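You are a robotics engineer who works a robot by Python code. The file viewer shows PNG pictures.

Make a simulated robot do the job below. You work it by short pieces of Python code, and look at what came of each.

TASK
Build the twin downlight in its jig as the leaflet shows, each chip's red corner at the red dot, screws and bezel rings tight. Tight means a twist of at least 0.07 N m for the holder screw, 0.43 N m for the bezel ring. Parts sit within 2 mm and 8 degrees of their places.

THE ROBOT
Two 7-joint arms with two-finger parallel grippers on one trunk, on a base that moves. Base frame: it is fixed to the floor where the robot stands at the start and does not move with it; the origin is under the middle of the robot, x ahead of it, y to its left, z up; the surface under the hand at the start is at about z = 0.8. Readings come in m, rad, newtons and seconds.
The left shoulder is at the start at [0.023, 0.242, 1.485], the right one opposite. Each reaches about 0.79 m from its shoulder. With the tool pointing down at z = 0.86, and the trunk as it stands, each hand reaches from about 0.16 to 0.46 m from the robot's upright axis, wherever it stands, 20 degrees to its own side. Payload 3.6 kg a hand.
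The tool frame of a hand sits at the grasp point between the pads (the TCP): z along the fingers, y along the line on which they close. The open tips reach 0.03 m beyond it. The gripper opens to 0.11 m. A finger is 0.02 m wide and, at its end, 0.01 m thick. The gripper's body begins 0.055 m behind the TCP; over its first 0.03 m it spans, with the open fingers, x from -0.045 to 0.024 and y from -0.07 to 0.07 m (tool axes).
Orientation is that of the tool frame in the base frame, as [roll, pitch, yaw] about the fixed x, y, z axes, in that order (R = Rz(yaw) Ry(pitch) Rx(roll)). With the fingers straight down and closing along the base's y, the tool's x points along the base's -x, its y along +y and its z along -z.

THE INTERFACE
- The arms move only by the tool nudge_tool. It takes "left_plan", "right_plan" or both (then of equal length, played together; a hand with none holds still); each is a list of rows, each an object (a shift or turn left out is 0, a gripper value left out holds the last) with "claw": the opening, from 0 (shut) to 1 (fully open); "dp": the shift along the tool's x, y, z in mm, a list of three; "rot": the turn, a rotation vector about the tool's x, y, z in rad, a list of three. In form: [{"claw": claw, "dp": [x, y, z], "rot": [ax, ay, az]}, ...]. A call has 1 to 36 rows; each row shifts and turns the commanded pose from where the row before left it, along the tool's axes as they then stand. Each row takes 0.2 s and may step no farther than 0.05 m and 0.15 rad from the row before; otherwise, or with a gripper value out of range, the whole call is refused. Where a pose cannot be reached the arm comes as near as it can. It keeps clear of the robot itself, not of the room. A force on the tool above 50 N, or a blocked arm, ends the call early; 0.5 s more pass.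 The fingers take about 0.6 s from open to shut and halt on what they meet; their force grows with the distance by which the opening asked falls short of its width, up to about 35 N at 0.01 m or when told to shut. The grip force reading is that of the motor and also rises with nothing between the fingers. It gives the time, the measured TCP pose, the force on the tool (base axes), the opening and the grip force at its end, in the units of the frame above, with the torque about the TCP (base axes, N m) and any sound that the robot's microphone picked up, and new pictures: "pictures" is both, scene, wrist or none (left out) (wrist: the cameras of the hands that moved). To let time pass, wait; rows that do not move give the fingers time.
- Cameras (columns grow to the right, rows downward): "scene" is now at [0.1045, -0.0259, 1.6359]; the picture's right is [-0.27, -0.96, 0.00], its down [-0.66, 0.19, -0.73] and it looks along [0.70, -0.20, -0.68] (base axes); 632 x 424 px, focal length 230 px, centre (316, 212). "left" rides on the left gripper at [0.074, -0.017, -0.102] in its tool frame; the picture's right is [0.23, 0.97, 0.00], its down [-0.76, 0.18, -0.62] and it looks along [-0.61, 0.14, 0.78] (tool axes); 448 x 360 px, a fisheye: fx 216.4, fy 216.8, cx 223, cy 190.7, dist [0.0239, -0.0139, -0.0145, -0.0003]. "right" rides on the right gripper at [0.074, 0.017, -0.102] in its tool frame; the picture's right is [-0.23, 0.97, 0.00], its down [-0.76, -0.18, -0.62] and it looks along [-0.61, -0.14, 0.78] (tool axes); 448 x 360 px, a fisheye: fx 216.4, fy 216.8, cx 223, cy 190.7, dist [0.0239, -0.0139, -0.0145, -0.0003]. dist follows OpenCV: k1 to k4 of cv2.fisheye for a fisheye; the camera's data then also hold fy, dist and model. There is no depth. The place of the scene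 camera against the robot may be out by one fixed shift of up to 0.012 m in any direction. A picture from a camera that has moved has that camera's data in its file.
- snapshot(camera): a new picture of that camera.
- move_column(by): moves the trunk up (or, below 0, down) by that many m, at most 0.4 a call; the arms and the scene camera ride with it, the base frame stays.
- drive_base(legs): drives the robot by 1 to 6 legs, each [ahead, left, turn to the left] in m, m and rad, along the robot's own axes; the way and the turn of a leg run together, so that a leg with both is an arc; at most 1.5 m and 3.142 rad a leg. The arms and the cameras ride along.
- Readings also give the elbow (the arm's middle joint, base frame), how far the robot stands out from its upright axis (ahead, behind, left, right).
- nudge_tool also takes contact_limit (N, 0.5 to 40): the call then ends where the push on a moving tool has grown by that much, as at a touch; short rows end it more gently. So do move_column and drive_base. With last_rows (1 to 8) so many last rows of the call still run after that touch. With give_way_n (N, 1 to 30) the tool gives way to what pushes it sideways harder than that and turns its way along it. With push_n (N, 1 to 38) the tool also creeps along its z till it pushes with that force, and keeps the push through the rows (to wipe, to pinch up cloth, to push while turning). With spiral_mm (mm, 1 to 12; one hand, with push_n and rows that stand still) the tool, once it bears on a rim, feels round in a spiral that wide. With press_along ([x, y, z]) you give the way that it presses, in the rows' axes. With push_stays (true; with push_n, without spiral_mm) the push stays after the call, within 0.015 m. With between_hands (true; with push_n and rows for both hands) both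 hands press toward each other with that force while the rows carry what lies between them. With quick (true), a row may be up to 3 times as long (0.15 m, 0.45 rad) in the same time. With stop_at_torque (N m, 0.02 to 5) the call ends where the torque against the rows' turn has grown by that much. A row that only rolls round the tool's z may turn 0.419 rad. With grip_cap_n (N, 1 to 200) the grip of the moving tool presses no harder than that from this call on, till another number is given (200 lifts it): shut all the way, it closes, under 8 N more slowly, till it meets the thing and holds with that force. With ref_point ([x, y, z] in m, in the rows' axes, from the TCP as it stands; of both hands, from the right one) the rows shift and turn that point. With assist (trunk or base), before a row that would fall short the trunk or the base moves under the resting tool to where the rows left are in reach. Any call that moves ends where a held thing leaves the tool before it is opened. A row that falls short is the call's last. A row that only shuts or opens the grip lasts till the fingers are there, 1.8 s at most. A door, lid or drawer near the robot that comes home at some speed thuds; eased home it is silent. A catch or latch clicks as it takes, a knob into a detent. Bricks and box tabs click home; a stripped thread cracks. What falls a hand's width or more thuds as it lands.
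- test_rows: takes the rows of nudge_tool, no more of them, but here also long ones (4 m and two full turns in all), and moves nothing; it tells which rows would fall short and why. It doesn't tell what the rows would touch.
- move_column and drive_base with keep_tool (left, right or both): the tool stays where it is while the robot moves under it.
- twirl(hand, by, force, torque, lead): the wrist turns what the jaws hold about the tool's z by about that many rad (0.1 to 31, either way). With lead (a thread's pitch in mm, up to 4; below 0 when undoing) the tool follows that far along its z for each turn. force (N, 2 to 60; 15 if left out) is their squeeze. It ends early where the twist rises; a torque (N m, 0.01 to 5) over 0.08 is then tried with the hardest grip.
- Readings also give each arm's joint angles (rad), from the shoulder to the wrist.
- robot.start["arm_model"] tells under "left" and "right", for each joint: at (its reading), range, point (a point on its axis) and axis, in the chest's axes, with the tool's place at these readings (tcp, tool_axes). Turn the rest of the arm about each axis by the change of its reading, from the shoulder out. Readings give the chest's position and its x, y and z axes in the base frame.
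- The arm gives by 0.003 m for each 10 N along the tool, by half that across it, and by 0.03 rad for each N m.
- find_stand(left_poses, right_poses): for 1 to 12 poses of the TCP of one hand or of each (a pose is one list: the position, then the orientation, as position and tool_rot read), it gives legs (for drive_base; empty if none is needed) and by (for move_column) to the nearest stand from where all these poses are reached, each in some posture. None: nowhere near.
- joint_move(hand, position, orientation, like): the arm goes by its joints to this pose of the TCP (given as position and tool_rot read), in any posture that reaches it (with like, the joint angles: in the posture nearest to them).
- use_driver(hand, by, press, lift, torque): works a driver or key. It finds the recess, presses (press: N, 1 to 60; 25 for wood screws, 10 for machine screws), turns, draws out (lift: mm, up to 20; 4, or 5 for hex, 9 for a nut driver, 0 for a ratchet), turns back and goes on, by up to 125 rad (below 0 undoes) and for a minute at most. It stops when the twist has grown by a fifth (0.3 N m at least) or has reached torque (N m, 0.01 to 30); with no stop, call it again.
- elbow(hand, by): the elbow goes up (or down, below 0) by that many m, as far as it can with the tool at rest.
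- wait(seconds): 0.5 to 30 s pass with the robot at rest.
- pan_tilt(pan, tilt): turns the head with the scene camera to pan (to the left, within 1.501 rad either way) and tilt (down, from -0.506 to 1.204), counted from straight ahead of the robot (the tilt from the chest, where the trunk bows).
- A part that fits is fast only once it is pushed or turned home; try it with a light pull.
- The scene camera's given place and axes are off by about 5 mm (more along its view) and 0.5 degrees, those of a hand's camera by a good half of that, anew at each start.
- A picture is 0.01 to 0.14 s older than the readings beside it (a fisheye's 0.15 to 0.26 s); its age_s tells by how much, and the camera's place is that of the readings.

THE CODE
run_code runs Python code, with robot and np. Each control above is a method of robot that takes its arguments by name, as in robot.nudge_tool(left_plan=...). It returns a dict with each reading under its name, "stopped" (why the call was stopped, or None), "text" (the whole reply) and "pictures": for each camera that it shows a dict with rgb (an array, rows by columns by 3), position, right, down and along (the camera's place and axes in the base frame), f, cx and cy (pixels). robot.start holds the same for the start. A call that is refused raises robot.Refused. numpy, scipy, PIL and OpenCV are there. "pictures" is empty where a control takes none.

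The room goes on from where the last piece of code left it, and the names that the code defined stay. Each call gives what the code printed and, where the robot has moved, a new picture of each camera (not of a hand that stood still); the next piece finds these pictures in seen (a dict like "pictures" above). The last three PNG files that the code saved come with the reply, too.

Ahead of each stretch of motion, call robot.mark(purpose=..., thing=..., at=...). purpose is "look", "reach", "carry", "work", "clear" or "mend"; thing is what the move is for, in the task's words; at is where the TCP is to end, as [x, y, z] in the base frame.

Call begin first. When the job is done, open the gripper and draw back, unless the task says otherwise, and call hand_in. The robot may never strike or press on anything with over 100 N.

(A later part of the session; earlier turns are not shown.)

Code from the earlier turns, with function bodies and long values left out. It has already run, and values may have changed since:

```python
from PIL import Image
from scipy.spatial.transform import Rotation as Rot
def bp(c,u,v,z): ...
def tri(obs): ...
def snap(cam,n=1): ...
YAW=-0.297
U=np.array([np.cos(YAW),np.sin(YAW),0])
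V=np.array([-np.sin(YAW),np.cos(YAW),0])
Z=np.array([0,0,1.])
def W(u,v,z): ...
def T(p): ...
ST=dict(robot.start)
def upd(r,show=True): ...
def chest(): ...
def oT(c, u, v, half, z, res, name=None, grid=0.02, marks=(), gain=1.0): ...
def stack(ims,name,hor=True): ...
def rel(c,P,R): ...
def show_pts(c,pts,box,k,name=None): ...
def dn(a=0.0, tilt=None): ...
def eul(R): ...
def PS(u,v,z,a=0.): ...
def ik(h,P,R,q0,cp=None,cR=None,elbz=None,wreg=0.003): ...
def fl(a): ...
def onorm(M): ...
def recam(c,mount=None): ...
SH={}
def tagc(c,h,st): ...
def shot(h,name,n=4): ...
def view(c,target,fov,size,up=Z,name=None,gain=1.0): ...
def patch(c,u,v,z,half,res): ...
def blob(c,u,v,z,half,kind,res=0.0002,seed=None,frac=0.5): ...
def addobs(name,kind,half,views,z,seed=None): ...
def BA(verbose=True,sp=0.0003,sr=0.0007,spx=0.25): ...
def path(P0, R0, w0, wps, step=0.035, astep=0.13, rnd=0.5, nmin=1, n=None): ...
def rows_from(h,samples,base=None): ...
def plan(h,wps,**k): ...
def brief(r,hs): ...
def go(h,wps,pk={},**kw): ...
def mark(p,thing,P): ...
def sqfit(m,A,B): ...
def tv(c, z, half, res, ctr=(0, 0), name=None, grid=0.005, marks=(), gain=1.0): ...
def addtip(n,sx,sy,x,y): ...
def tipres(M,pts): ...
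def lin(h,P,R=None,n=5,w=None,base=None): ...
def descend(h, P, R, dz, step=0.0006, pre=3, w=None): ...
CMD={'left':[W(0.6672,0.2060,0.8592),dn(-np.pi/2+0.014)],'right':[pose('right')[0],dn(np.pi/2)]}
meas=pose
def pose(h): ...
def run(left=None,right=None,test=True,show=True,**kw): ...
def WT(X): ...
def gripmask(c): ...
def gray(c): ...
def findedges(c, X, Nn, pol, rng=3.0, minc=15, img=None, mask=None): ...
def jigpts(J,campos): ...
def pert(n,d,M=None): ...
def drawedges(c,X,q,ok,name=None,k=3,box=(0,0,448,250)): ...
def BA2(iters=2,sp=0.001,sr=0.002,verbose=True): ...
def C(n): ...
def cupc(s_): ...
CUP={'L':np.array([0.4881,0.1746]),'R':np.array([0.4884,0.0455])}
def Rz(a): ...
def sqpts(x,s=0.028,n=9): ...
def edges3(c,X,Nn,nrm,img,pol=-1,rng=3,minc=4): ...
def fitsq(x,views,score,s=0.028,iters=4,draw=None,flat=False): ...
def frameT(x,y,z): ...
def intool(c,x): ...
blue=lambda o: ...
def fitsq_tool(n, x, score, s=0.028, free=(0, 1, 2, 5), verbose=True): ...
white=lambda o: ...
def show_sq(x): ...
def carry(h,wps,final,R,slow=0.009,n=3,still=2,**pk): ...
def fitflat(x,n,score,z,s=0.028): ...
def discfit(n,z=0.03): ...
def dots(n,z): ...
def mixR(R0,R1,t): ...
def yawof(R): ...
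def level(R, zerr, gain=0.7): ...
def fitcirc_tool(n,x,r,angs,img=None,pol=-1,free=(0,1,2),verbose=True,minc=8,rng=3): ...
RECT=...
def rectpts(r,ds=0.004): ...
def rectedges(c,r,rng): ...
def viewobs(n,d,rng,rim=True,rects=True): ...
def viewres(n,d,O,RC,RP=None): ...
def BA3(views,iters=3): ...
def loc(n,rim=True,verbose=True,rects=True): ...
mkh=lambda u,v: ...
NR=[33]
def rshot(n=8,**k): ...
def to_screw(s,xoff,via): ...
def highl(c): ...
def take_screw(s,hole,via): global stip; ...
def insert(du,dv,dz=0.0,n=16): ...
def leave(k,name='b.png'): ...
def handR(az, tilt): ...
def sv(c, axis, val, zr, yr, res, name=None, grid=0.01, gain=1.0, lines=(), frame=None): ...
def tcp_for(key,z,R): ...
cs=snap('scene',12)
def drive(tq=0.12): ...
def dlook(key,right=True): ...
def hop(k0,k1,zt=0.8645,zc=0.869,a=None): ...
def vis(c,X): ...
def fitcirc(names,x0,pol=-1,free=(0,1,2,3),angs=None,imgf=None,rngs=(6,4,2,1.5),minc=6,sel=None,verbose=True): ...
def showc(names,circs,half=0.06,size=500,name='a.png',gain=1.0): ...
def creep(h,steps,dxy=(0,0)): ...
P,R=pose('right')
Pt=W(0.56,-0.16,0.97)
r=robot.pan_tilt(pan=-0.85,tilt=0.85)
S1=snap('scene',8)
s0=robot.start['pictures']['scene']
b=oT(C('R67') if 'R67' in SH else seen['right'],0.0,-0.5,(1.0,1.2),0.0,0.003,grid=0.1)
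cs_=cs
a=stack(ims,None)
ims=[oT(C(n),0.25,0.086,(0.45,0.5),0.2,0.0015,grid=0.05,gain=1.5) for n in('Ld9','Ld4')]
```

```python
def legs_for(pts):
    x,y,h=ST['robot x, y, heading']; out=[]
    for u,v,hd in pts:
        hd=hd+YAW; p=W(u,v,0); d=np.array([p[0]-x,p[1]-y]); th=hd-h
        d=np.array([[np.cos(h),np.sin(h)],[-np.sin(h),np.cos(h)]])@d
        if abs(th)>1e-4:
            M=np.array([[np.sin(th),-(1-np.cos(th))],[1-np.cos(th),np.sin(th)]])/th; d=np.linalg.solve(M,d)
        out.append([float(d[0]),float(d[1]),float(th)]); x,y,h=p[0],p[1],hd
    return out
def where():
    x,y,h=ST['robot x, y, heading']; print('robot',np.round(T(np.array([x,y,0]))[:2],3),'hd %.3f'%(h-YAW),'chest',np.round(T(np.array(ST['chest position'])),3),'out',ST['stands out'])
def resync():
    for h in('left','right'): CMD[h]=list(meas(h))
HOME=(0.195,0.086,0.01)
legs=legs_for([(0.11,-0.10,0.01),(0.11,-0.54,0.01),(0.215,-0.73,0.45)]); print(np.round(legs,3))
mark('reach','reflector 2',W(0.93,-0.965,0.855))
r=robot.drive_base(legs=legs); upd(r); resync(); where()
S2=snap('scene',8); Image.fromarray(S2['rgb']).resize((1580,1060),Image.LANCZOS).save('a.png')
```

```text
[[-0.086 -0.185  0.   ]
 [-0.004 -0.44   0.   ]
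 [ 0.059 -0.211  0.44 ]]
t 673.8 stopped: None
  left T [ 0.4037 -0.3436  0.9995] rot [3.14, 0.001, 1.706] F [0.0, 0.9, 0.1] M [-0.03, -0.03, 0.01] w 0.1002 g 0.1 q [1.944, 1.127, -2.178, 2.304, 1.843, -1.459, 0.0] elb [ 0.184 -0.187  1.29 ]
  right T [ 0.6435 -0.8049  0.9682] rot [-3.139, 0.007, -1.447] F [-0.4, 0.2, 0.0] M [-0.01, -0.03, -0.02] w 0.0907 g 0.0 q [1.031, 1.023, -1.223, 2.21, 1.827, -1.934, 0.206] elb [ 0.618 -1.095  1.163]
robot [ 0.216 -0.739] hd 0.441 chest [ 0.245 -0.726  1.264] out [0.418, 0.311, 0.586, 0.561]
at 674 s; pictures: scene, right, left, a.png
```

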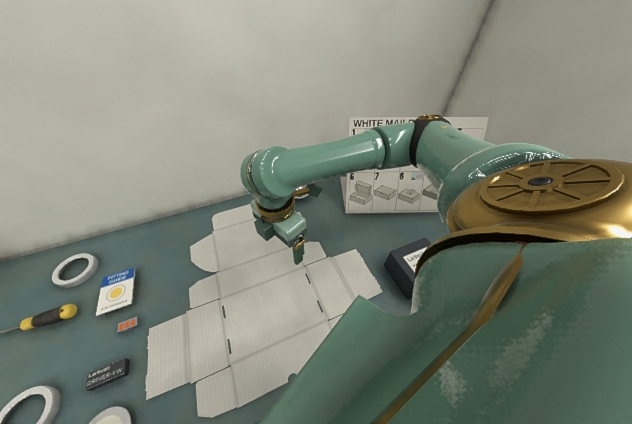

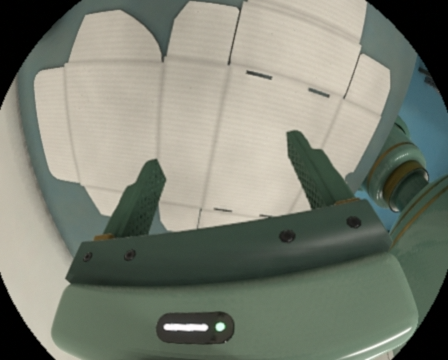

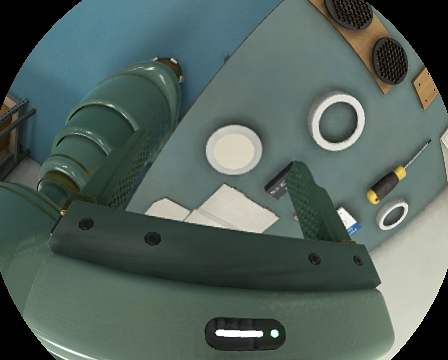

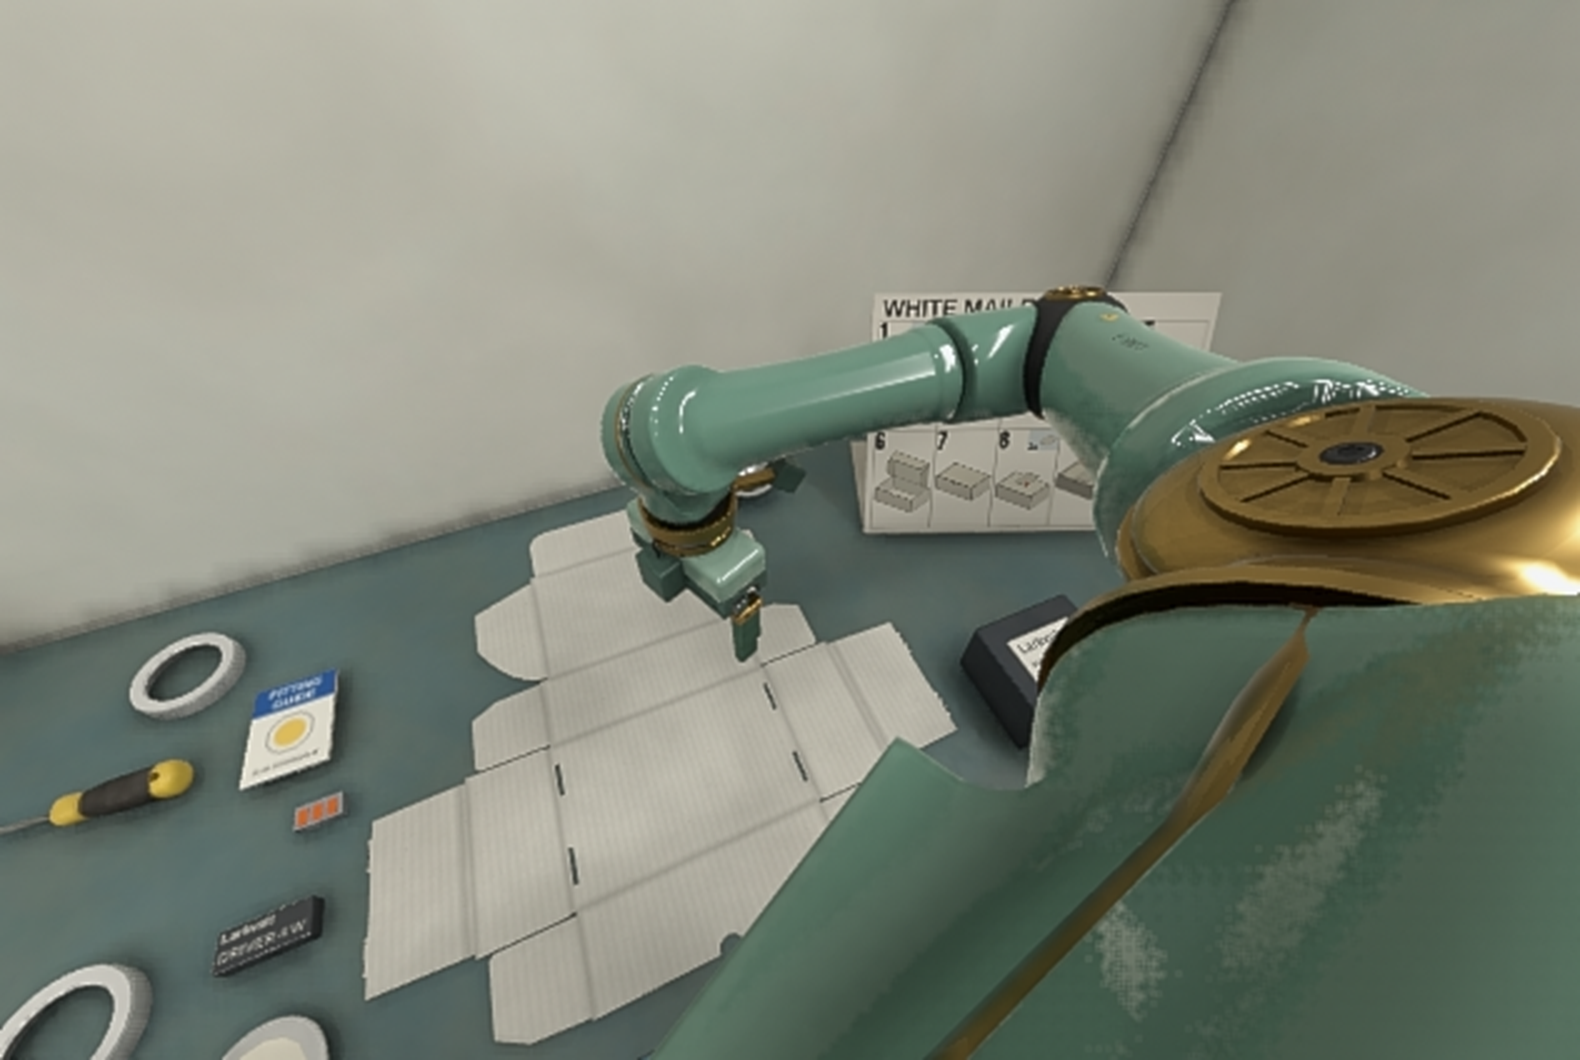

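```python
print('refl',T(bp(S2,302,192,0.826)),'bench back edge',T(bp(S2,2,262,0.8)),T(bp(S2,240,198,0.8)),'leaflet2',T(bp(S2,346,213,0.8)),T(bp(S2,430,213,0.8)))
print('leaflet2 top',tri([(S2,350,118),(S1,380,56)]))
P_,_=tri([(S2,350,118),(S1,380,56)]); print(T(P_))
oT(S2,0.85,-0.9,(0.2,0.35),0.826,0.0005,'a.png',grid=0.05)
def tilted(a,t): return dn(a)@Rot.from_rotvec([0,t,0]).as_matrix()
Rg=tilted(0.0,-0.2); print(np.round(T(Rg[:,2]),3),np.round(T(Rg[:,0]),3))
P,R=pose('right'); print(yawof(R))
Ph=W(0.925,-0.96,0.828)-Rg[:,2]*0.0267
sm=path(P,R,0.09,[(W(0.74,-0.86,0.96),mixR(R,Rg,0.55),0.092),(Ph-Rg[:,2]*0.05,Rg,0.092),(Ph,Rg,0.092)],step=0.035)
print(len(sm),robot.test_rows(right_plan=rows_from('right',sm))['text'])
q=ST['right_joint angles']
for p,r_,w in sm[::3]:
    q,e1,e2,el=ik('right',p,r_,q); print(np.round(T(p),3),np.round(q,2),round(e1,4),np.round(el,3),'cam',np.round(T(p+r_@[0.074,0.017,-0.102]),3))
```

```text
refl [ 0.91885177 -0.94368452  0.826     ] bench back edge [ 1.01440034 -0.0354209   0.8       ] [ 1.00516175 -0.7297387   0.8       ] leaflet2 [ 0.78535517 -1.05586506  0.8       ] [ 0.66979378 -1.32576148  0.8       ]
leaflet2 top (array([ 0.54928267, -1.32409297,  1.07950598]), [array([-0.3, -1.4]), array([0.3, 1. ])])
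[ 0.912734   -1.10537337  1.07950598]
[ 0.199  0.    -0.98 ] [-0.98   0.    -0.199]
1.9915926535897932
18 every row is in reach
[ 0.649 -0.808  0.968] [ 1.03  1.03 -1.22  2.2   1.82 -1.92  0.24] 0.0 [ 0.615 -1.098  1.163] cam [ 0.659 -0.885  1.069]
[ 0.683 -0.827  0.965] [ 1.01  1.1  -1.18  2.13  1.76 -1.81  0.45] 0.0 [ 0.606 -1.116  1.171] cam [ 0.66  -0.905  1.063]
[ 0.717 -0.847  0.962] [ 0.99  1.14 -1.16  2.05  1.71 -1.72  0.68] 0.0 [ 0.599 -1.127  1.178] cam [ 0.664 -0.914  1.056]
[ 0.763 -0.874  0.952] [ 0.97  1.16 -1.14  1.91  1.66 -1.63  0.87] 0.0 [ 0.596 -1.133  1.18 ] cam [ 0.686 -0.919  1.043]
[ 0.836 -0.916  0.928] [ 0.96  1.12 -1.11  1.59  1.61 -1.51  0.95] 0.0 [ 0.601 -1.122  1.171] cam [ 0.745 -0.932  1.015]
[ 0.906 -0.958  0.901] [ 1.    0.98 -1.08  1.17  1.57 -1.42  1.01] 0.0 [ 0.619 -1.087  1.154] cam [ 0.814 -0.941  0.986]
at 674 s; pictures: scene, a.png
```

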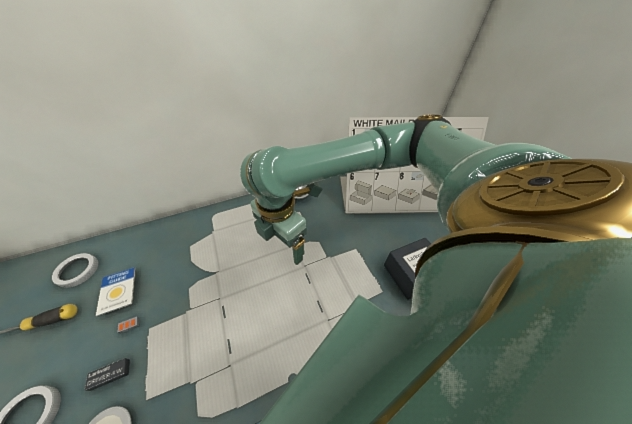

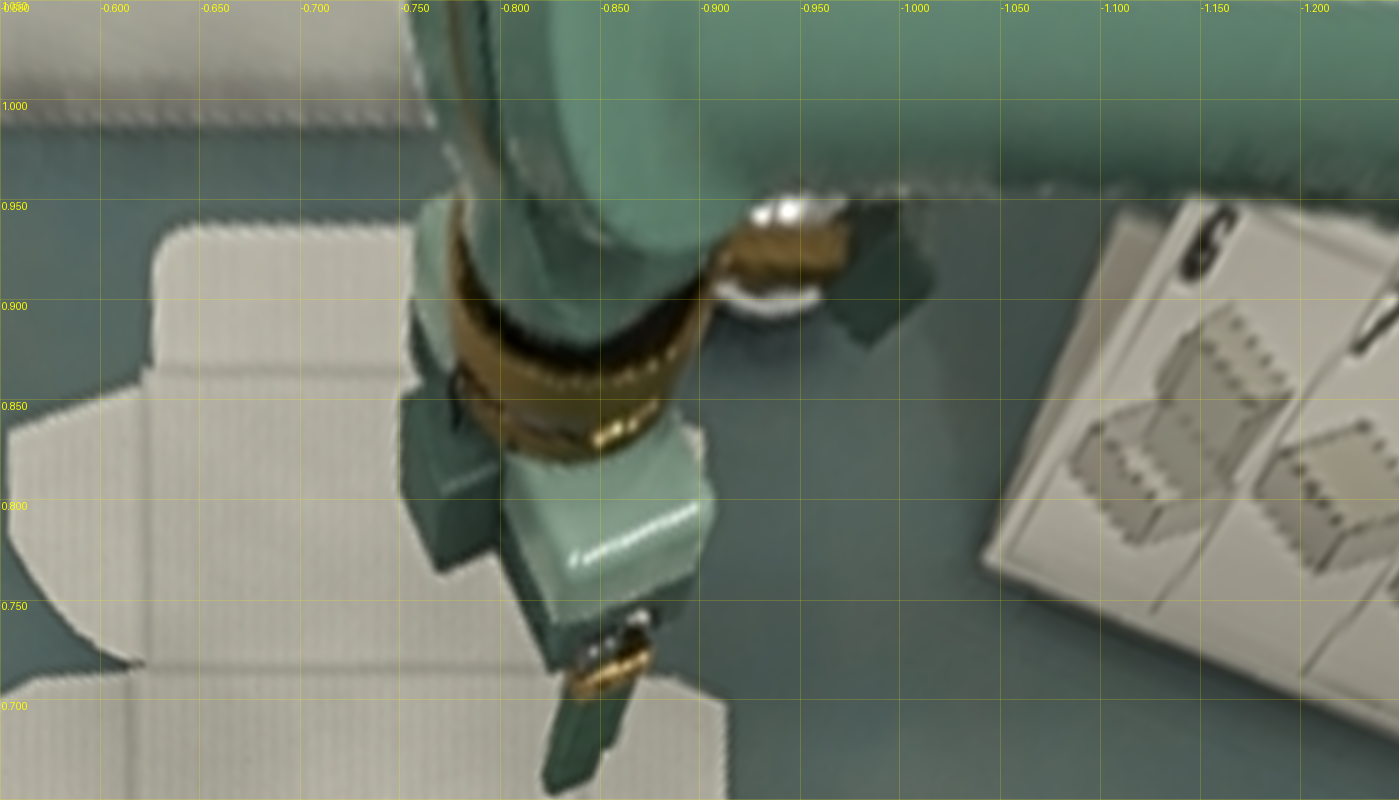

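```python
Rg=tilted(0.0,-0.12); P,R=pose('right')
Pg=W(0.922,-0.945,0.828)-Rg[:,2]*0.0267
mark('reach','reflector 2',Pg)
r=run(right=plan('right',[(W(0.75,-0.85,0.955),mixR(R,Rg,0.6),0.092),(Pg+Z*0.04,Rg,0.092)],step=0.035,astep=0.14)+[{},{}])
shot('right','Q1',8); c=C('Q1')
oT(c,0.92,-0.945,0.09,0.828,0.0002,'a.png',grid=0.01,marks=[(0.922,-0.945,0.039)])
```

```text
t 678.2 stopped: None
  right T [ 0.9189 -0.9438  0.8952] a -0.005 zaxis [ 0.115  0.001 -0.993] F [ 0.1  0.4 -0.3] M [ 0.   -0.04  0.01] w 0.0913 g 0.1 
     q [1.07, 0.853, -1.086, 0.948, 1.635, -1.506, 0.932] elb [ 0.64 -1.05  1.15]
  >> left_mean force : [-0.29, 0.2, 0.07]
  >> right_mean force : [0.42, -0.17, -0.06]
  >> right joints allow a turn about the tool's z of : [2.094, -3.84]
   cmd [ 0.9188 -0.945   0.8945] meas-cmd mm [0.1 1.2 0.7]
at 678 s; pictures: scene, right, a.png
```

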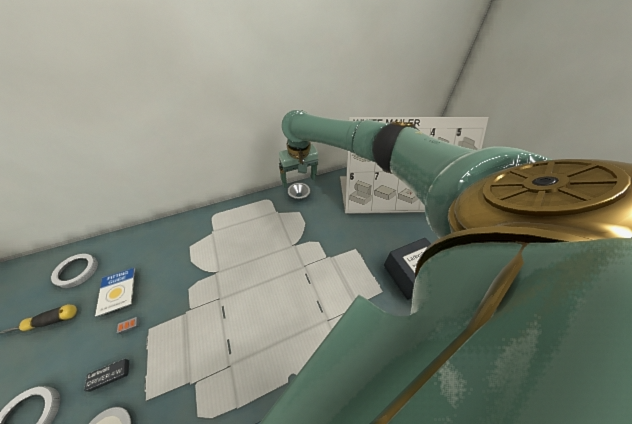

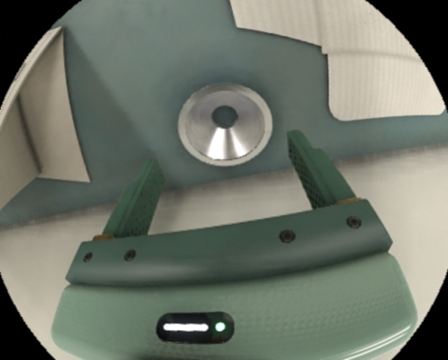

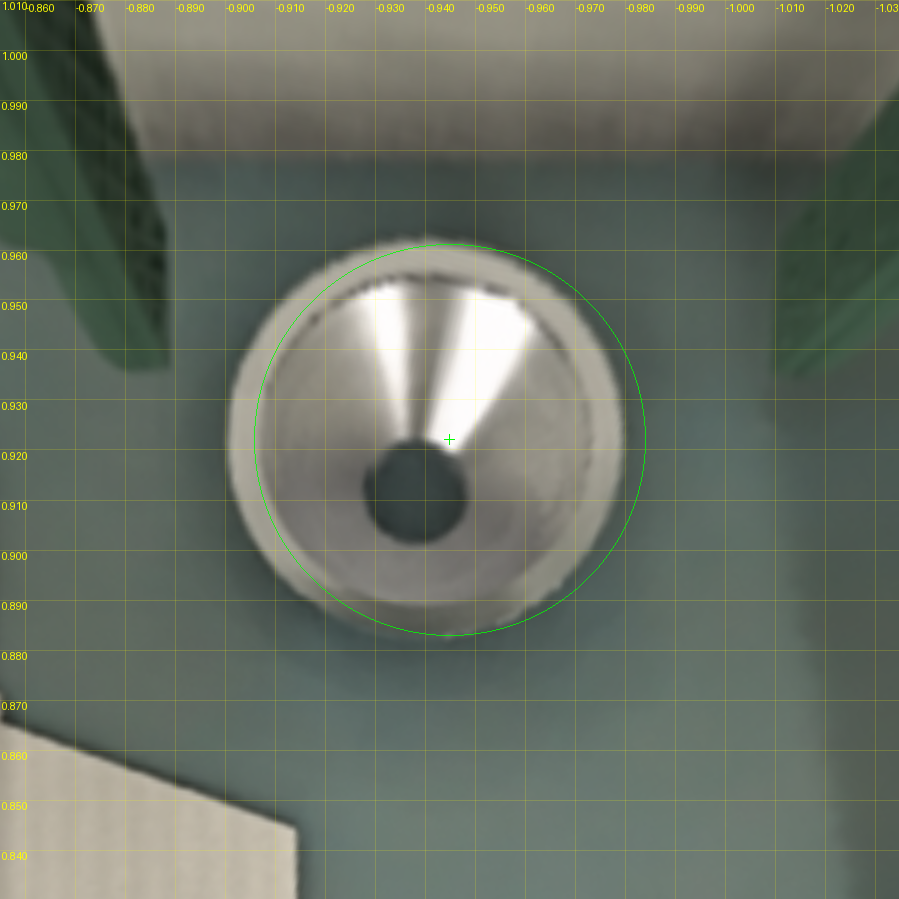

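```python
def intool(c,x): return c['R'].T@(W(*x[:3])-c['P'])
x=fitcirc(['Q1'],[0.9225,-0.940,0.828,0.039],free=(0,1,2),minc=4,rngs=(4,2,1.5))
print('in tool',np.round(intool(c,x)*1e3,1))
P,R=pose('right'); tgt=W(*x[:3])-c['R']@np.array([0,0,0.0272]); P1=P+(tgt-c['P'])
rows=rows_from('right',lin('right',P1+Z*0.014,R,2,0.09)); b=(P1+Z*0.014,R)
rows+=rows_from('right',lin('right',P1,R,2,0.088,base=b),base=b)+[{},{}]
r=run(right=rows)
shot('right','Q2',8); c=C('Q2')
x=fitcirc(['Q2'],x,free=(0,1,2),minc=4,rngs=(4,2,1.5))
print('in tool',np.round(intool(c,x)*1e3,1))
showc(['Q1','Q2'],[x],size=700)
```

```text
['Q1'] [ 0.9207 -0.9398  0.8303  0.039 ] n [118] res 0.20
in tool [ 5.7  3.9 64.7]
t 679.8 stopped: None
  right T [ 0.9173 -0.9429  0.855 ] a -0.004 zaxis [ 0.12  -0.    -0.993] F [ 0.1  0.6 -0.8] M [-0.    0.01 -0.01] w 0.0902 g 0.0 
     q [1.026, 0.789, -1.084, 0.843, 1.583, -1.407, 0.86] elb [ 0.64 -1.03  1.13]
  >> left_mean force : [-0.09, 0.35, -0.16]
  >> right_mean force : [-0.19, 0.0, 0.21]
  >> right joints allow a turn about the tool's z of : [2.094, -3.84]
   cmd [ 0.9175 -0.941   0.8566] meas-cmd mm [-0.1 -1.9 -1.6]
['Q2'] [ 0.9191 -0.9429  0.8271  0.039 ] n [120] res 0.41
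in tool [ 1.6  0.  27.9]
at 680 s; pictures: scene, right, a.png
```

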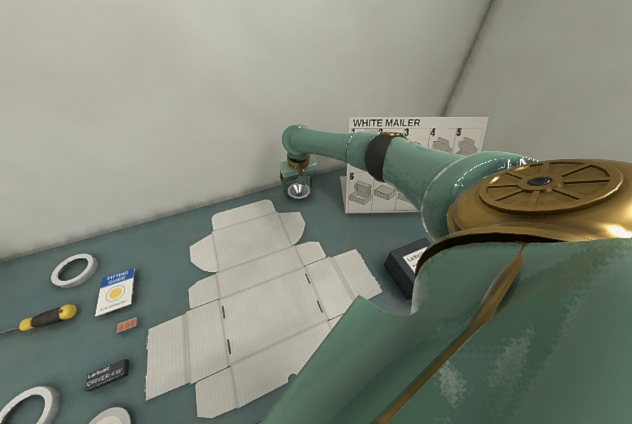

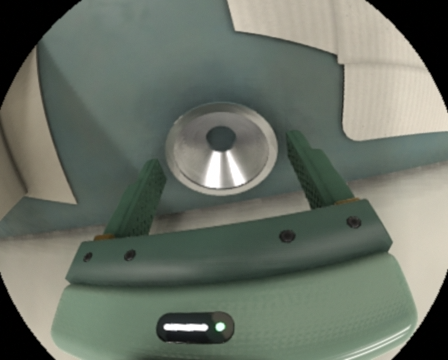

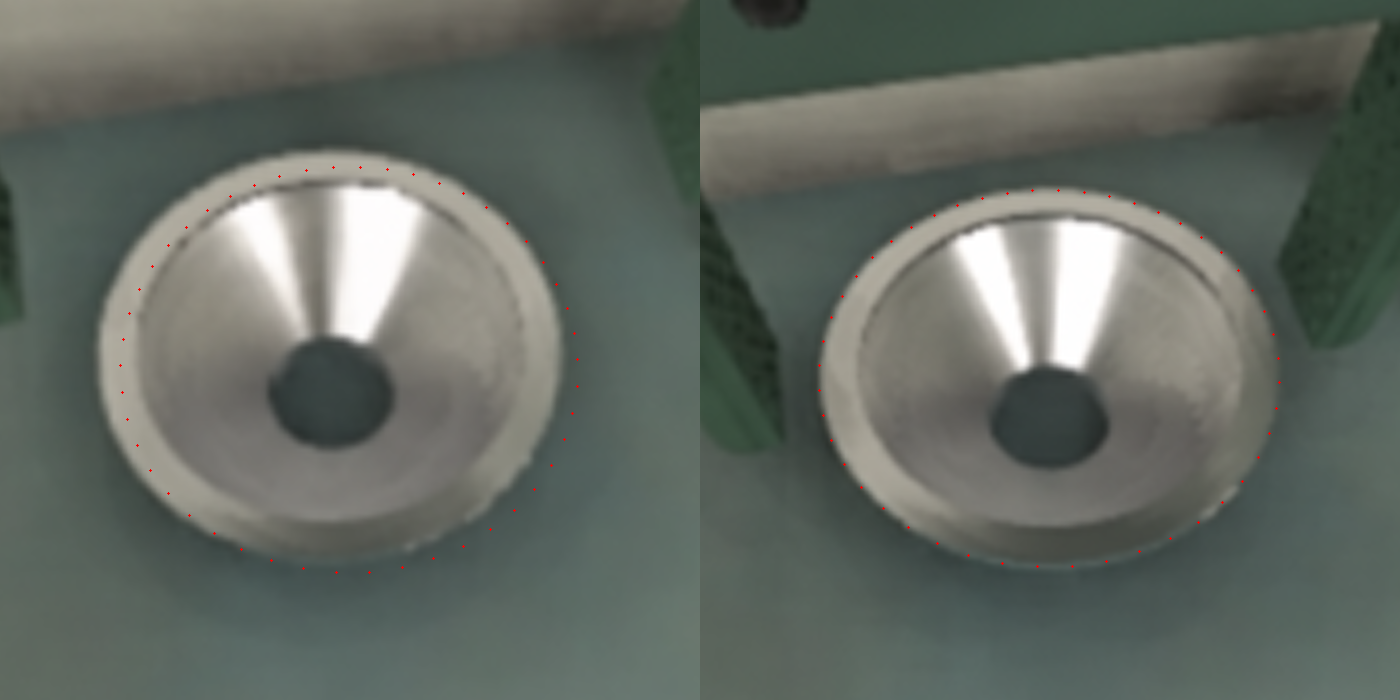

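```python
P,R=pose('right'); P1=P+R@np.array([0.0008,0,0.001])
rows=rows_from('right',lin('right',P1,R,2,0.083))+[{'claw':0.0},{},{},{}]
r=run(right=rows,grip_cap_n=12)
shot('right','Q3',8); c=C('Q3')
x=fitcirc(['Q3'],x,free=(0,1,2),minc=4,rngs=(4,2,1.5)); print('in tool',np.round(intool(c,x)*1e3,1))
if 0.075<ST['right_gripper_width']<0.0795 and intool(c,x)[2]<0.0282:
    P,R=pose('right'); mark('carry','reflector 2',W(*CUP['R'],0.9056))
    r=run(right=rows_from('right',[(P+Z*0.004,R,None),(P+Z*0.014,R,None),(P+Z*0.028-0.004*U,R,None)])+[{},{}])
    shot('right','Q4',8); c=C('Q4')
    x4=fitcirc(['Q4'],[*T(c['P']+c['R']@intool(C('Q3'),x)),0.039],free=(0,1,2),minc=4,rngs=(4,2,1.5)); print('in tool',np.round(intool(c,x4)*1e3,1))
    stack([tv(C(n),0.0477,0.022,0.0001,grid=0.005,marks=[(-0.002,0.0001,0.0116)],gain=1.3) for n in('Q3','Q4')],'a.png')
```

```text
t 681.8 stopped: None
  right T [ 0.9184 -0.9416  0.8546] a 0.000 zaxis [ 0.117 -0.001 -0.993] F [-0.5 -0.7 -0.5] M [ 0.01  0.   -0.01] w 0.0773 g 9.4 
     q [1.028, 0.778, -1.082, 0.826, 1.583, -1.403, 0.845] elb [ 0.63 -1.03  1.13]
  >> left_mean force : [0.46, -0.01, 0.1]
  >> right_mean force : [0.26, -0.35, -0.2]
  >> right joints allow a turn about the tool's z of : [2.094, -3.84]
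   cmd [ 0.9168 -0.941   0.8556] meas-cmd mm [ 1.6 -0.5 -1. ]
['Q3'] [ 0.9186 -0.9414  0.8291  0.039 ] n [83] res 0.29
in tool [ 2.7  0.2 25.3]
t 683.0 stopped: None
  right T [ 0.9154 -0.9415  0.883 ] a 0.000 zaxis [ 0.117 -0.001 -0.993] F [ 0.1 -0.3  0.2] M [-0.01  0.03 -0.02] w 0.0773 g 9.6 
     q [1.042, 0.846, -1.075, 0.96, 1.613, -1.487, 0.941] elb [ 0.63 -1.05  1.14]
  >> left_mean force : [-0.1, -0.31, -0.26]
  >> right_mean force : [-0.23, 0.48, 0.14]
  >> right joints allow a turn about the tool's z of : [1.92, -3.84]
   cmd [ 0.9128 -0.941   0.8836] meas-cmd mm [ 2.6 -0.5 -0.6]
['Q4'] [ 0.9166 -0.9415  0.8567  0.039 ] n [59] res 0.19
in tool [ 1.9  0.1 26.3]
at 683 s; pictures: scene, right, a.png
```

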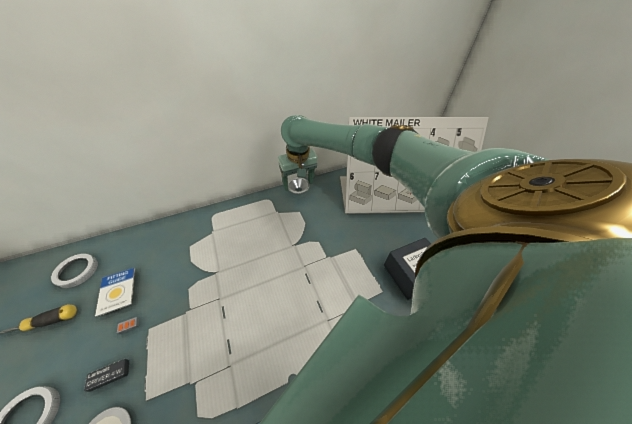

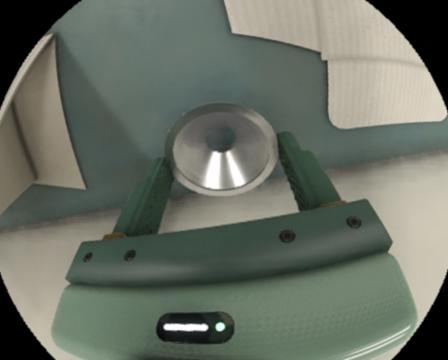

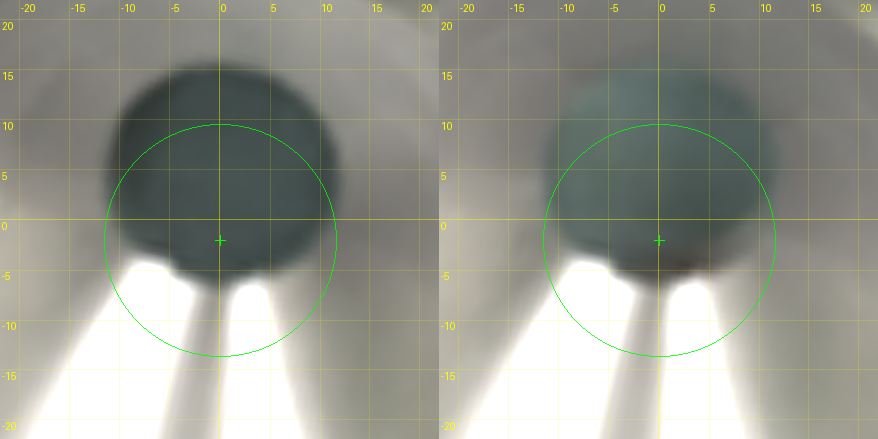

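```python
P,R=pose('right'); Rt=tilted(0.43,-0.12)
mark('carry','reflector 2',W(*CUP['R'],0.9056))
r=run(right=plan('right',[(P+Z*0.04-0.04*U,R),(W(0.62,-0.76,0.975),Rt)],step=0.035),show=False)
print(r['stopped'],r['right_gripper_width'],r['right_joint angles'])
if r['stopped'] is None:
    legs=legs_for([(0.11,-0.54,0.01),(0.11,-0.10,0.01),HOME]); print(np.round(legs,3))
    r=robot.drive_base(legs=legs); upd(r); resync(); where()
    r=robot.pan_tilt(pan=0.0,tilt=1.1); upd(r,False)
```

```text
None 0.0773 [1.114, 0.887, -1.332, 2.286, 1.719, -1.972, 2.0]
[[-0.06   0.219 -0.429]
 [ 0.004  0.44   0.   ]
 [ 0.087  0.185  0.   ]]
t 692.2 stopped: None
  left T [0.5415 0.3714 0.9982] rot [3.138, 0.001, 1.261] F [-0.2, -0.2, -0.1] M [0.03, 0.04, 0.0] w 0.1002 g 0.0 q [1.944, 1.127, -2.178, 2.304, 1.843, -1.457, 0.0] elb [0.408 0.607 1.291]
  right T [ 0.5589 -0.0983  0.9766] rot [3.137, 0.119, 2.826] F [-0.2, 0.4, 0.0] M [-0.02, 0.0, 0.0] w 0.0773 g 9.5 q [1.114, 0.89, -1.33, 2.286, 1.721, -1.97, 1.997] elb [ 0.442 -0.374  1.154]
robot [0.2  0.09] hd -0.002 chest [0.234 0.095 1.264] out [0.405, 0.32, 0.586, 0.533]
at 694 s; pictures: scene, right, left
```

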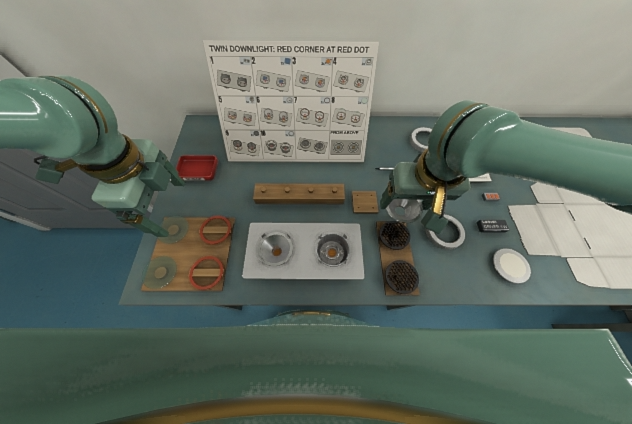

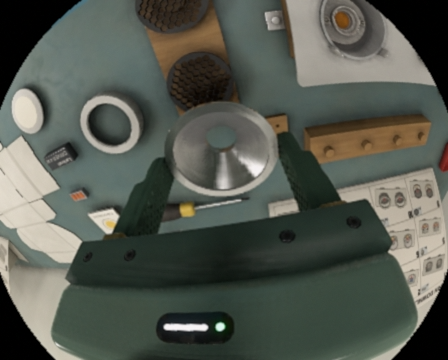

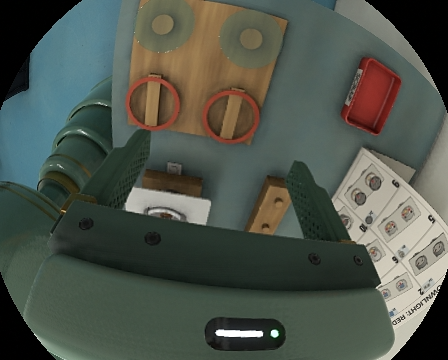

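```python
c=rshot(rim=True); shot('left','L38',8); cl=loc('L38',rim=False)
a=oT(c,0.55,0.08,(0.2,0.25),0.8713,0.0006,grid=0.02,marks=[(*CUP['R'],0.039),(0.4884+0.064,0.1101-0.1305),(0.4884-0.064,0.1101-0.1305)])
a.save('a.png'); print(RECT)
```

```text
R67 true TCP [ 0.559  -0.0995  0.9741] +- [0.19 0.16 0.17] corr [ 0.6 -0.7 -2.3  1.7 -3.   4.5] zaxis [ 0.1227  0.0049 -0.9924] a -0.0123 {'jig': 74, 'block': 10, 'rack': 129, 'lboard': 35} res 0.15
L38 true TCP [0.5402 0.3696 1.0006] +- [0.59 0.72 0.8 ] corr [-1.4  0.7  0.5  0.1  0.6  1.1] zaxis [ 0.003  -0.0009 -1.    ] a -1.5825 {'jig': 26, 'block': 0, 'rack': 36, 'lboard': 0} res 0.16
{'block': {'u': np.float64(0.6486287664123428), 'v': np.float64(-0.05358721347141674), 'a': np.float64(0.0034138130534735714), 'hu': np.float64(0.0338840439729864), 'hv': np.float64(0.03396718181334661), 'z': np.float64(0.8072384622864247), 'nu': 16, 'nv': 16}, 'rack': {'u': np.float64(0.6678310550283142), 'v': np.float64(0.1310224587533327), 'a': np.float64(0.0034957308608425447), 'hu': np.float64(0.02468197392235705), 'hv': np.float64(0.12476332620738317), 'z': np.float64(0.8287145658560255), 'nu': 12, 'nv': 62}, 'lboard': {'u': np.float64(0.4942776991200691), 'v': np.float64(-0.11912624941518098), 'a': np.float64(0.0051081658183809485), 'hu': np.float64(0.0944305695014862), 'hv': np.float64(0.03956329966246345), 'z': np.float64(0.8050899509144115), 'nu': 48, 'nv': 21}}
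at 694 s; pictures: a.png
```

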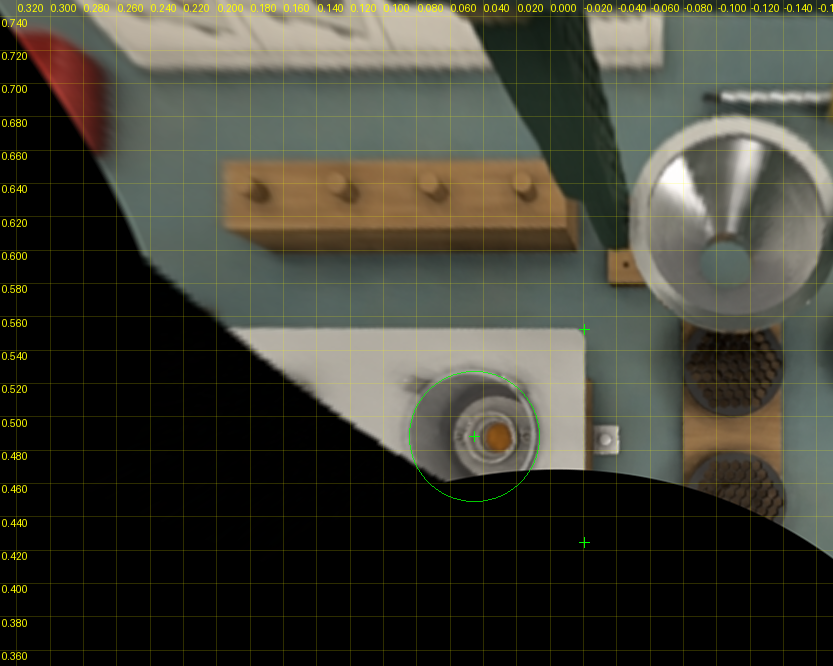

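```python
FI=np.array([0.002,0.0001,0.0263]); Rp=tilted(0.0,-0.12)
P,R=pose('right'); dcm=P-c['P']; print(np.round(T(dcm)*1e3,1))
Pf=W(*CUP['R'],0.8935)-Rp@FI+Z*0.001
rows=plan('right',[(Pf+Z*0.042,Rp),(Pf+Z*0.012,Rp)],step=0.03)
b=(Pf+Z*0.012,Rp); rows+=rows_from('right',lin('right',Pf,Rp,3,base=b),base=b)+[{},{}]
r=run(right=rows)
c=rshot(rim=False); n='R%d'%(NR[0]-1)
def refl_state(c):
    f=c['P']+c['R']@FI; ax=c['R']@np.array([np.sin(.117),0,np.cos(.117)])
    print('flange',np.round(T(f),4),'neck',np.round(T(f+0.0275*ax),4),'cup',CUP['R'])
refl_state(c)
a=stack([tv(C(m),0.0263,0.045,0.00015,grid=0.01,gain=1.1) for m in('Q4',n)],'a.png')
```

```text
[-0.1  1.2  2.5]
t 697.2 stopped: None
  right T [0.4861 0.0439 0.9201] a -0.004 zaxis [ 0.121  0.002 -0.993] F [-1.  -0.3 -0.8] M [-0.02  0.02  0.01] w 0.0773 g 9.6 
     q [1.07, 0.4, -1.611, 2.208, 1.569, -2.098, 2.491] elb [ 0.5  -0.24  1.1 ]
  >> left_mean force : [0.0, -0.17, 0.18]
  >> right_mean force : [-0.14, -0.19, -0.21]
  >> right joints allow a turn about the tool's z of : [0.524, -5.411]
   cmd [0.4872 0.0454 0.9209] meas-cmd mm [-1.1 -1.5 -0.8]
R68 true TCP [0.4863 0.042  0.9199] +- [0.08 0.18 0.12] corr [ 0.2 -1.9 -0.2  0.7  3.5  7.4] zaxis [ 0.1173  0.0037 -0.9931] a 0.0037 {'jig': 109, 'block': 8, 'rack': 0, 'lboard': 36} res 0.24
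flange [0.4874 0.0422 0.8936] neck [0.4874 0.0422 0.8661] cup [0.4884 0.0455]
at 697 s; pictures: scene, right, a.png
```

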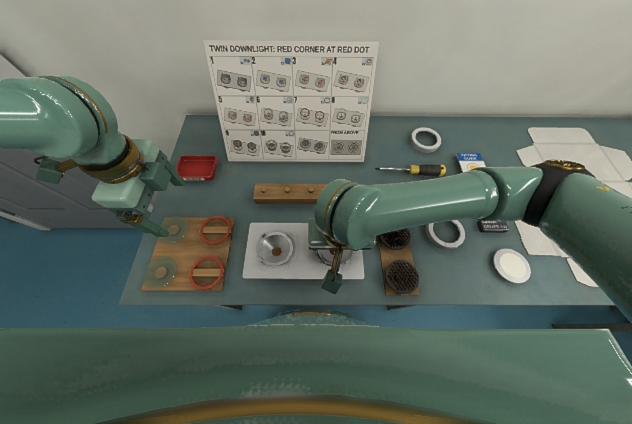

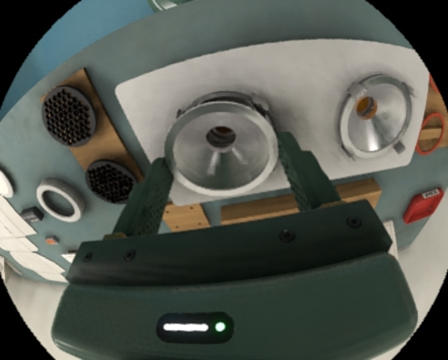

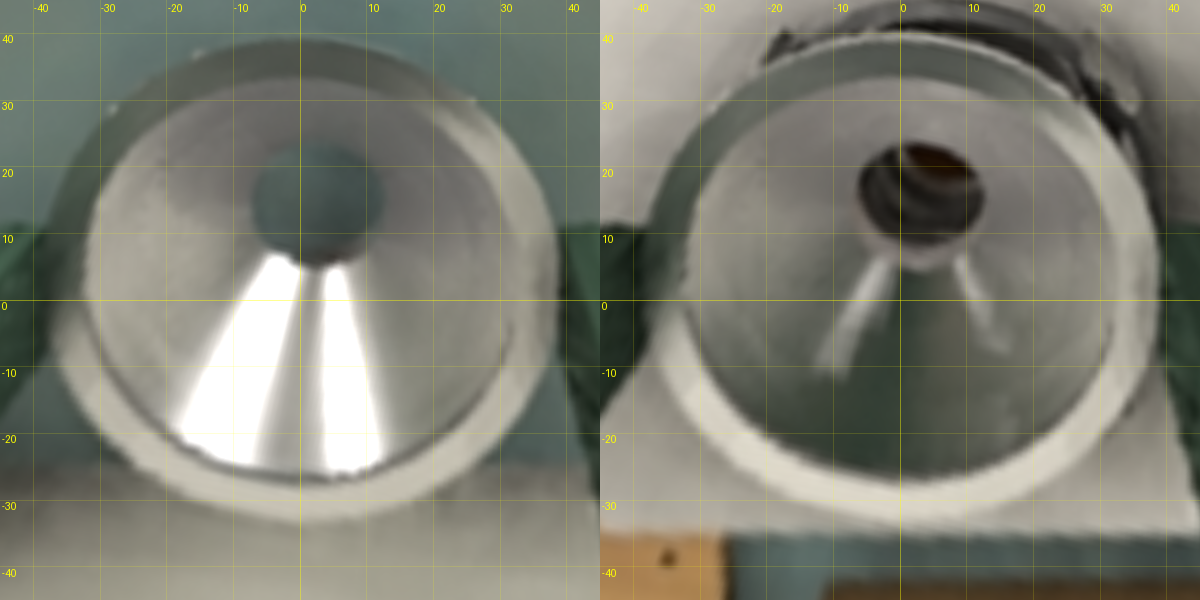

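```python
P,R=pose('right')
P1=P+0.0008*U+0.0029*V-Z*0.003
r=run(right=rows_from('right',lin('right',P1,R,2))+[{},{},{}],show=False)
c=rshot(rim=False); refl_state(c)
```

```text
R69 true TCP [0.4869 0.046  0.9169] +- [0.08 0.18 0.12] corr [-1.6 -0.5 -0.2 -0.7  3.3  6.1] zaxis [ 0.1174  0.0044 -0.9931] a 0.0046 {'jig': 110, 'block': 7, 'rack': 0, 'lboard': 34} res 0.23
flange [0.488  0.0462 0.8906] neck [0.488  0.0463 0.8631] cup [0.4884 0.0455]
at 698 s; pictures: scene, right
```

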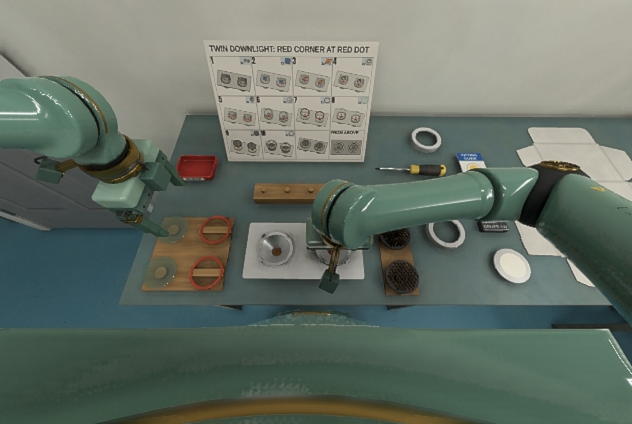

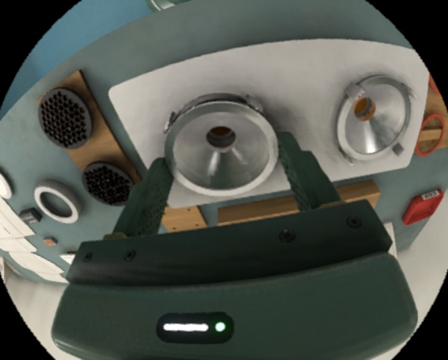

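```python
rows=creep('right',[0.0005]+[0.0009]*8,(0.0003,-0.0003))+[{},{}]
r=run(right=rows,contact_limit=2.5)
c=rshot(rim=False); refl_state(c)
```

```text
t 700.7 stopped: None
  right T [0.4876 0.0466 0.9085] a -0.002 zaxis [ 0.121  0.002 -0.993] F [ 0.2 -0.3 -0.2] M [-0.01 -0.01 -0.01] w 0.0773 g 9.9 
     q [1.044, 0.389, -1.616, 2.173, 1.527, -2.077, 2.461] elb [ 0.5  -0.24  1.09]
  >> left_mean force : [-0.01, 0.14, -0.03]
  >> right_mean force : [0.1, -0.07, -0.15]
  >> right joints allow a turn about the tool's z of : [0.524, -5.411]
   cmd [0.4883 0.048  0.9102] meas-cmd mm [-0.7 -1.4 -1.7]
R70 true TCP [0.4869 0.046  0.9087] +- [0.07 0.18 0.12] corr [-0.7 -0.6  0.2 -0.1  4.1  5.1] zaxis [ 0.1166  0.0029 -0.9932] a 0.0035 {'jig': 108, 'block': 3, 'rack': 0, 'lboard': 34} res 0.26
flange [0.488  0.0462 0.8823] neck [0.488  0.0462 0.8548] cup [0.4884 0.0455]
at 701 s; pictures: scene, right
```

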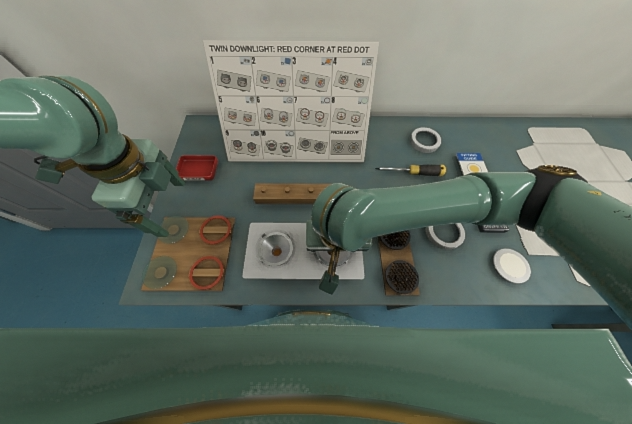

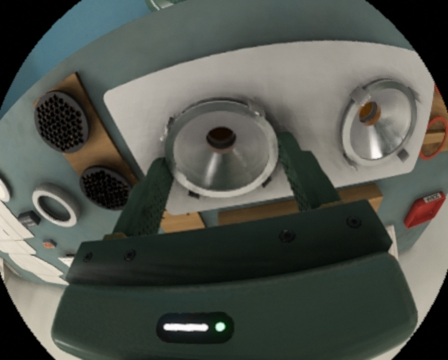

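```python
rows=creep('right',[0.0,0.0002]+[0.0005]*13,(0.0003,-0.0004))
r=run(right=rows,contact_limit=3.0)
c=rshot(rim=False); refl_state(c)
n='R%d'%(NR[0]-1)
showc(['R70',n],[[*CUP['R'],0.8765,0.039],[*CUP['R'],0.877,0.032],[*CUP['R'],0.855,0.0116]],half=0.055,size=800)
```

```text
t 703.1 stopped: stopped in row 9 (right hand): the force on the tool changed by as much as was asked; the commanded pose now lies on the row's line, as far along as the tool got
  right T [0.4874 0.0483 0.9082] a -0.002 zaxis [ 0.121  0.002 -0.993] F [-1.1 -0.4 -1. ] M [-0.05  0.06  0.03] w 0.0773 g 10.0 
     q [1.04, 0.387, -1.616, 2.168, 1.522, -2.072, 2.454] elb [ 0.49 -0.24  1.09]
  >> right joints allow a turn about the tool's z of : [0.524, -5.411]
  >> stopped in row 9 (right hand) : the force on the tool changed by as much as was asked; the commanded pose now lies on the row's line, as far along as the tool got
   cmd [0.4886 0.0476 0.9082] meas-cmd mm [-1.2  0.7 -0. ]
R71 true TCP [0.4872 0.0462 0.9067] +- [0.07 0.18 0.12] corr [-0.2 -2.1 -1.5 -0.8  4.5  5.4] zaxis [ 0.1162  0.0023 -0.9932] a 0.0039 {'jig': 106, 'block': 2, 'rack': 0, 'lboard': 32} res 0.24
flange [0.4882 0.0463 0.8803] neck [0.4882 0.0464 0.8528] cup [0.4884 0.0455]
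at 703 s; pictures: scene, a.png
```

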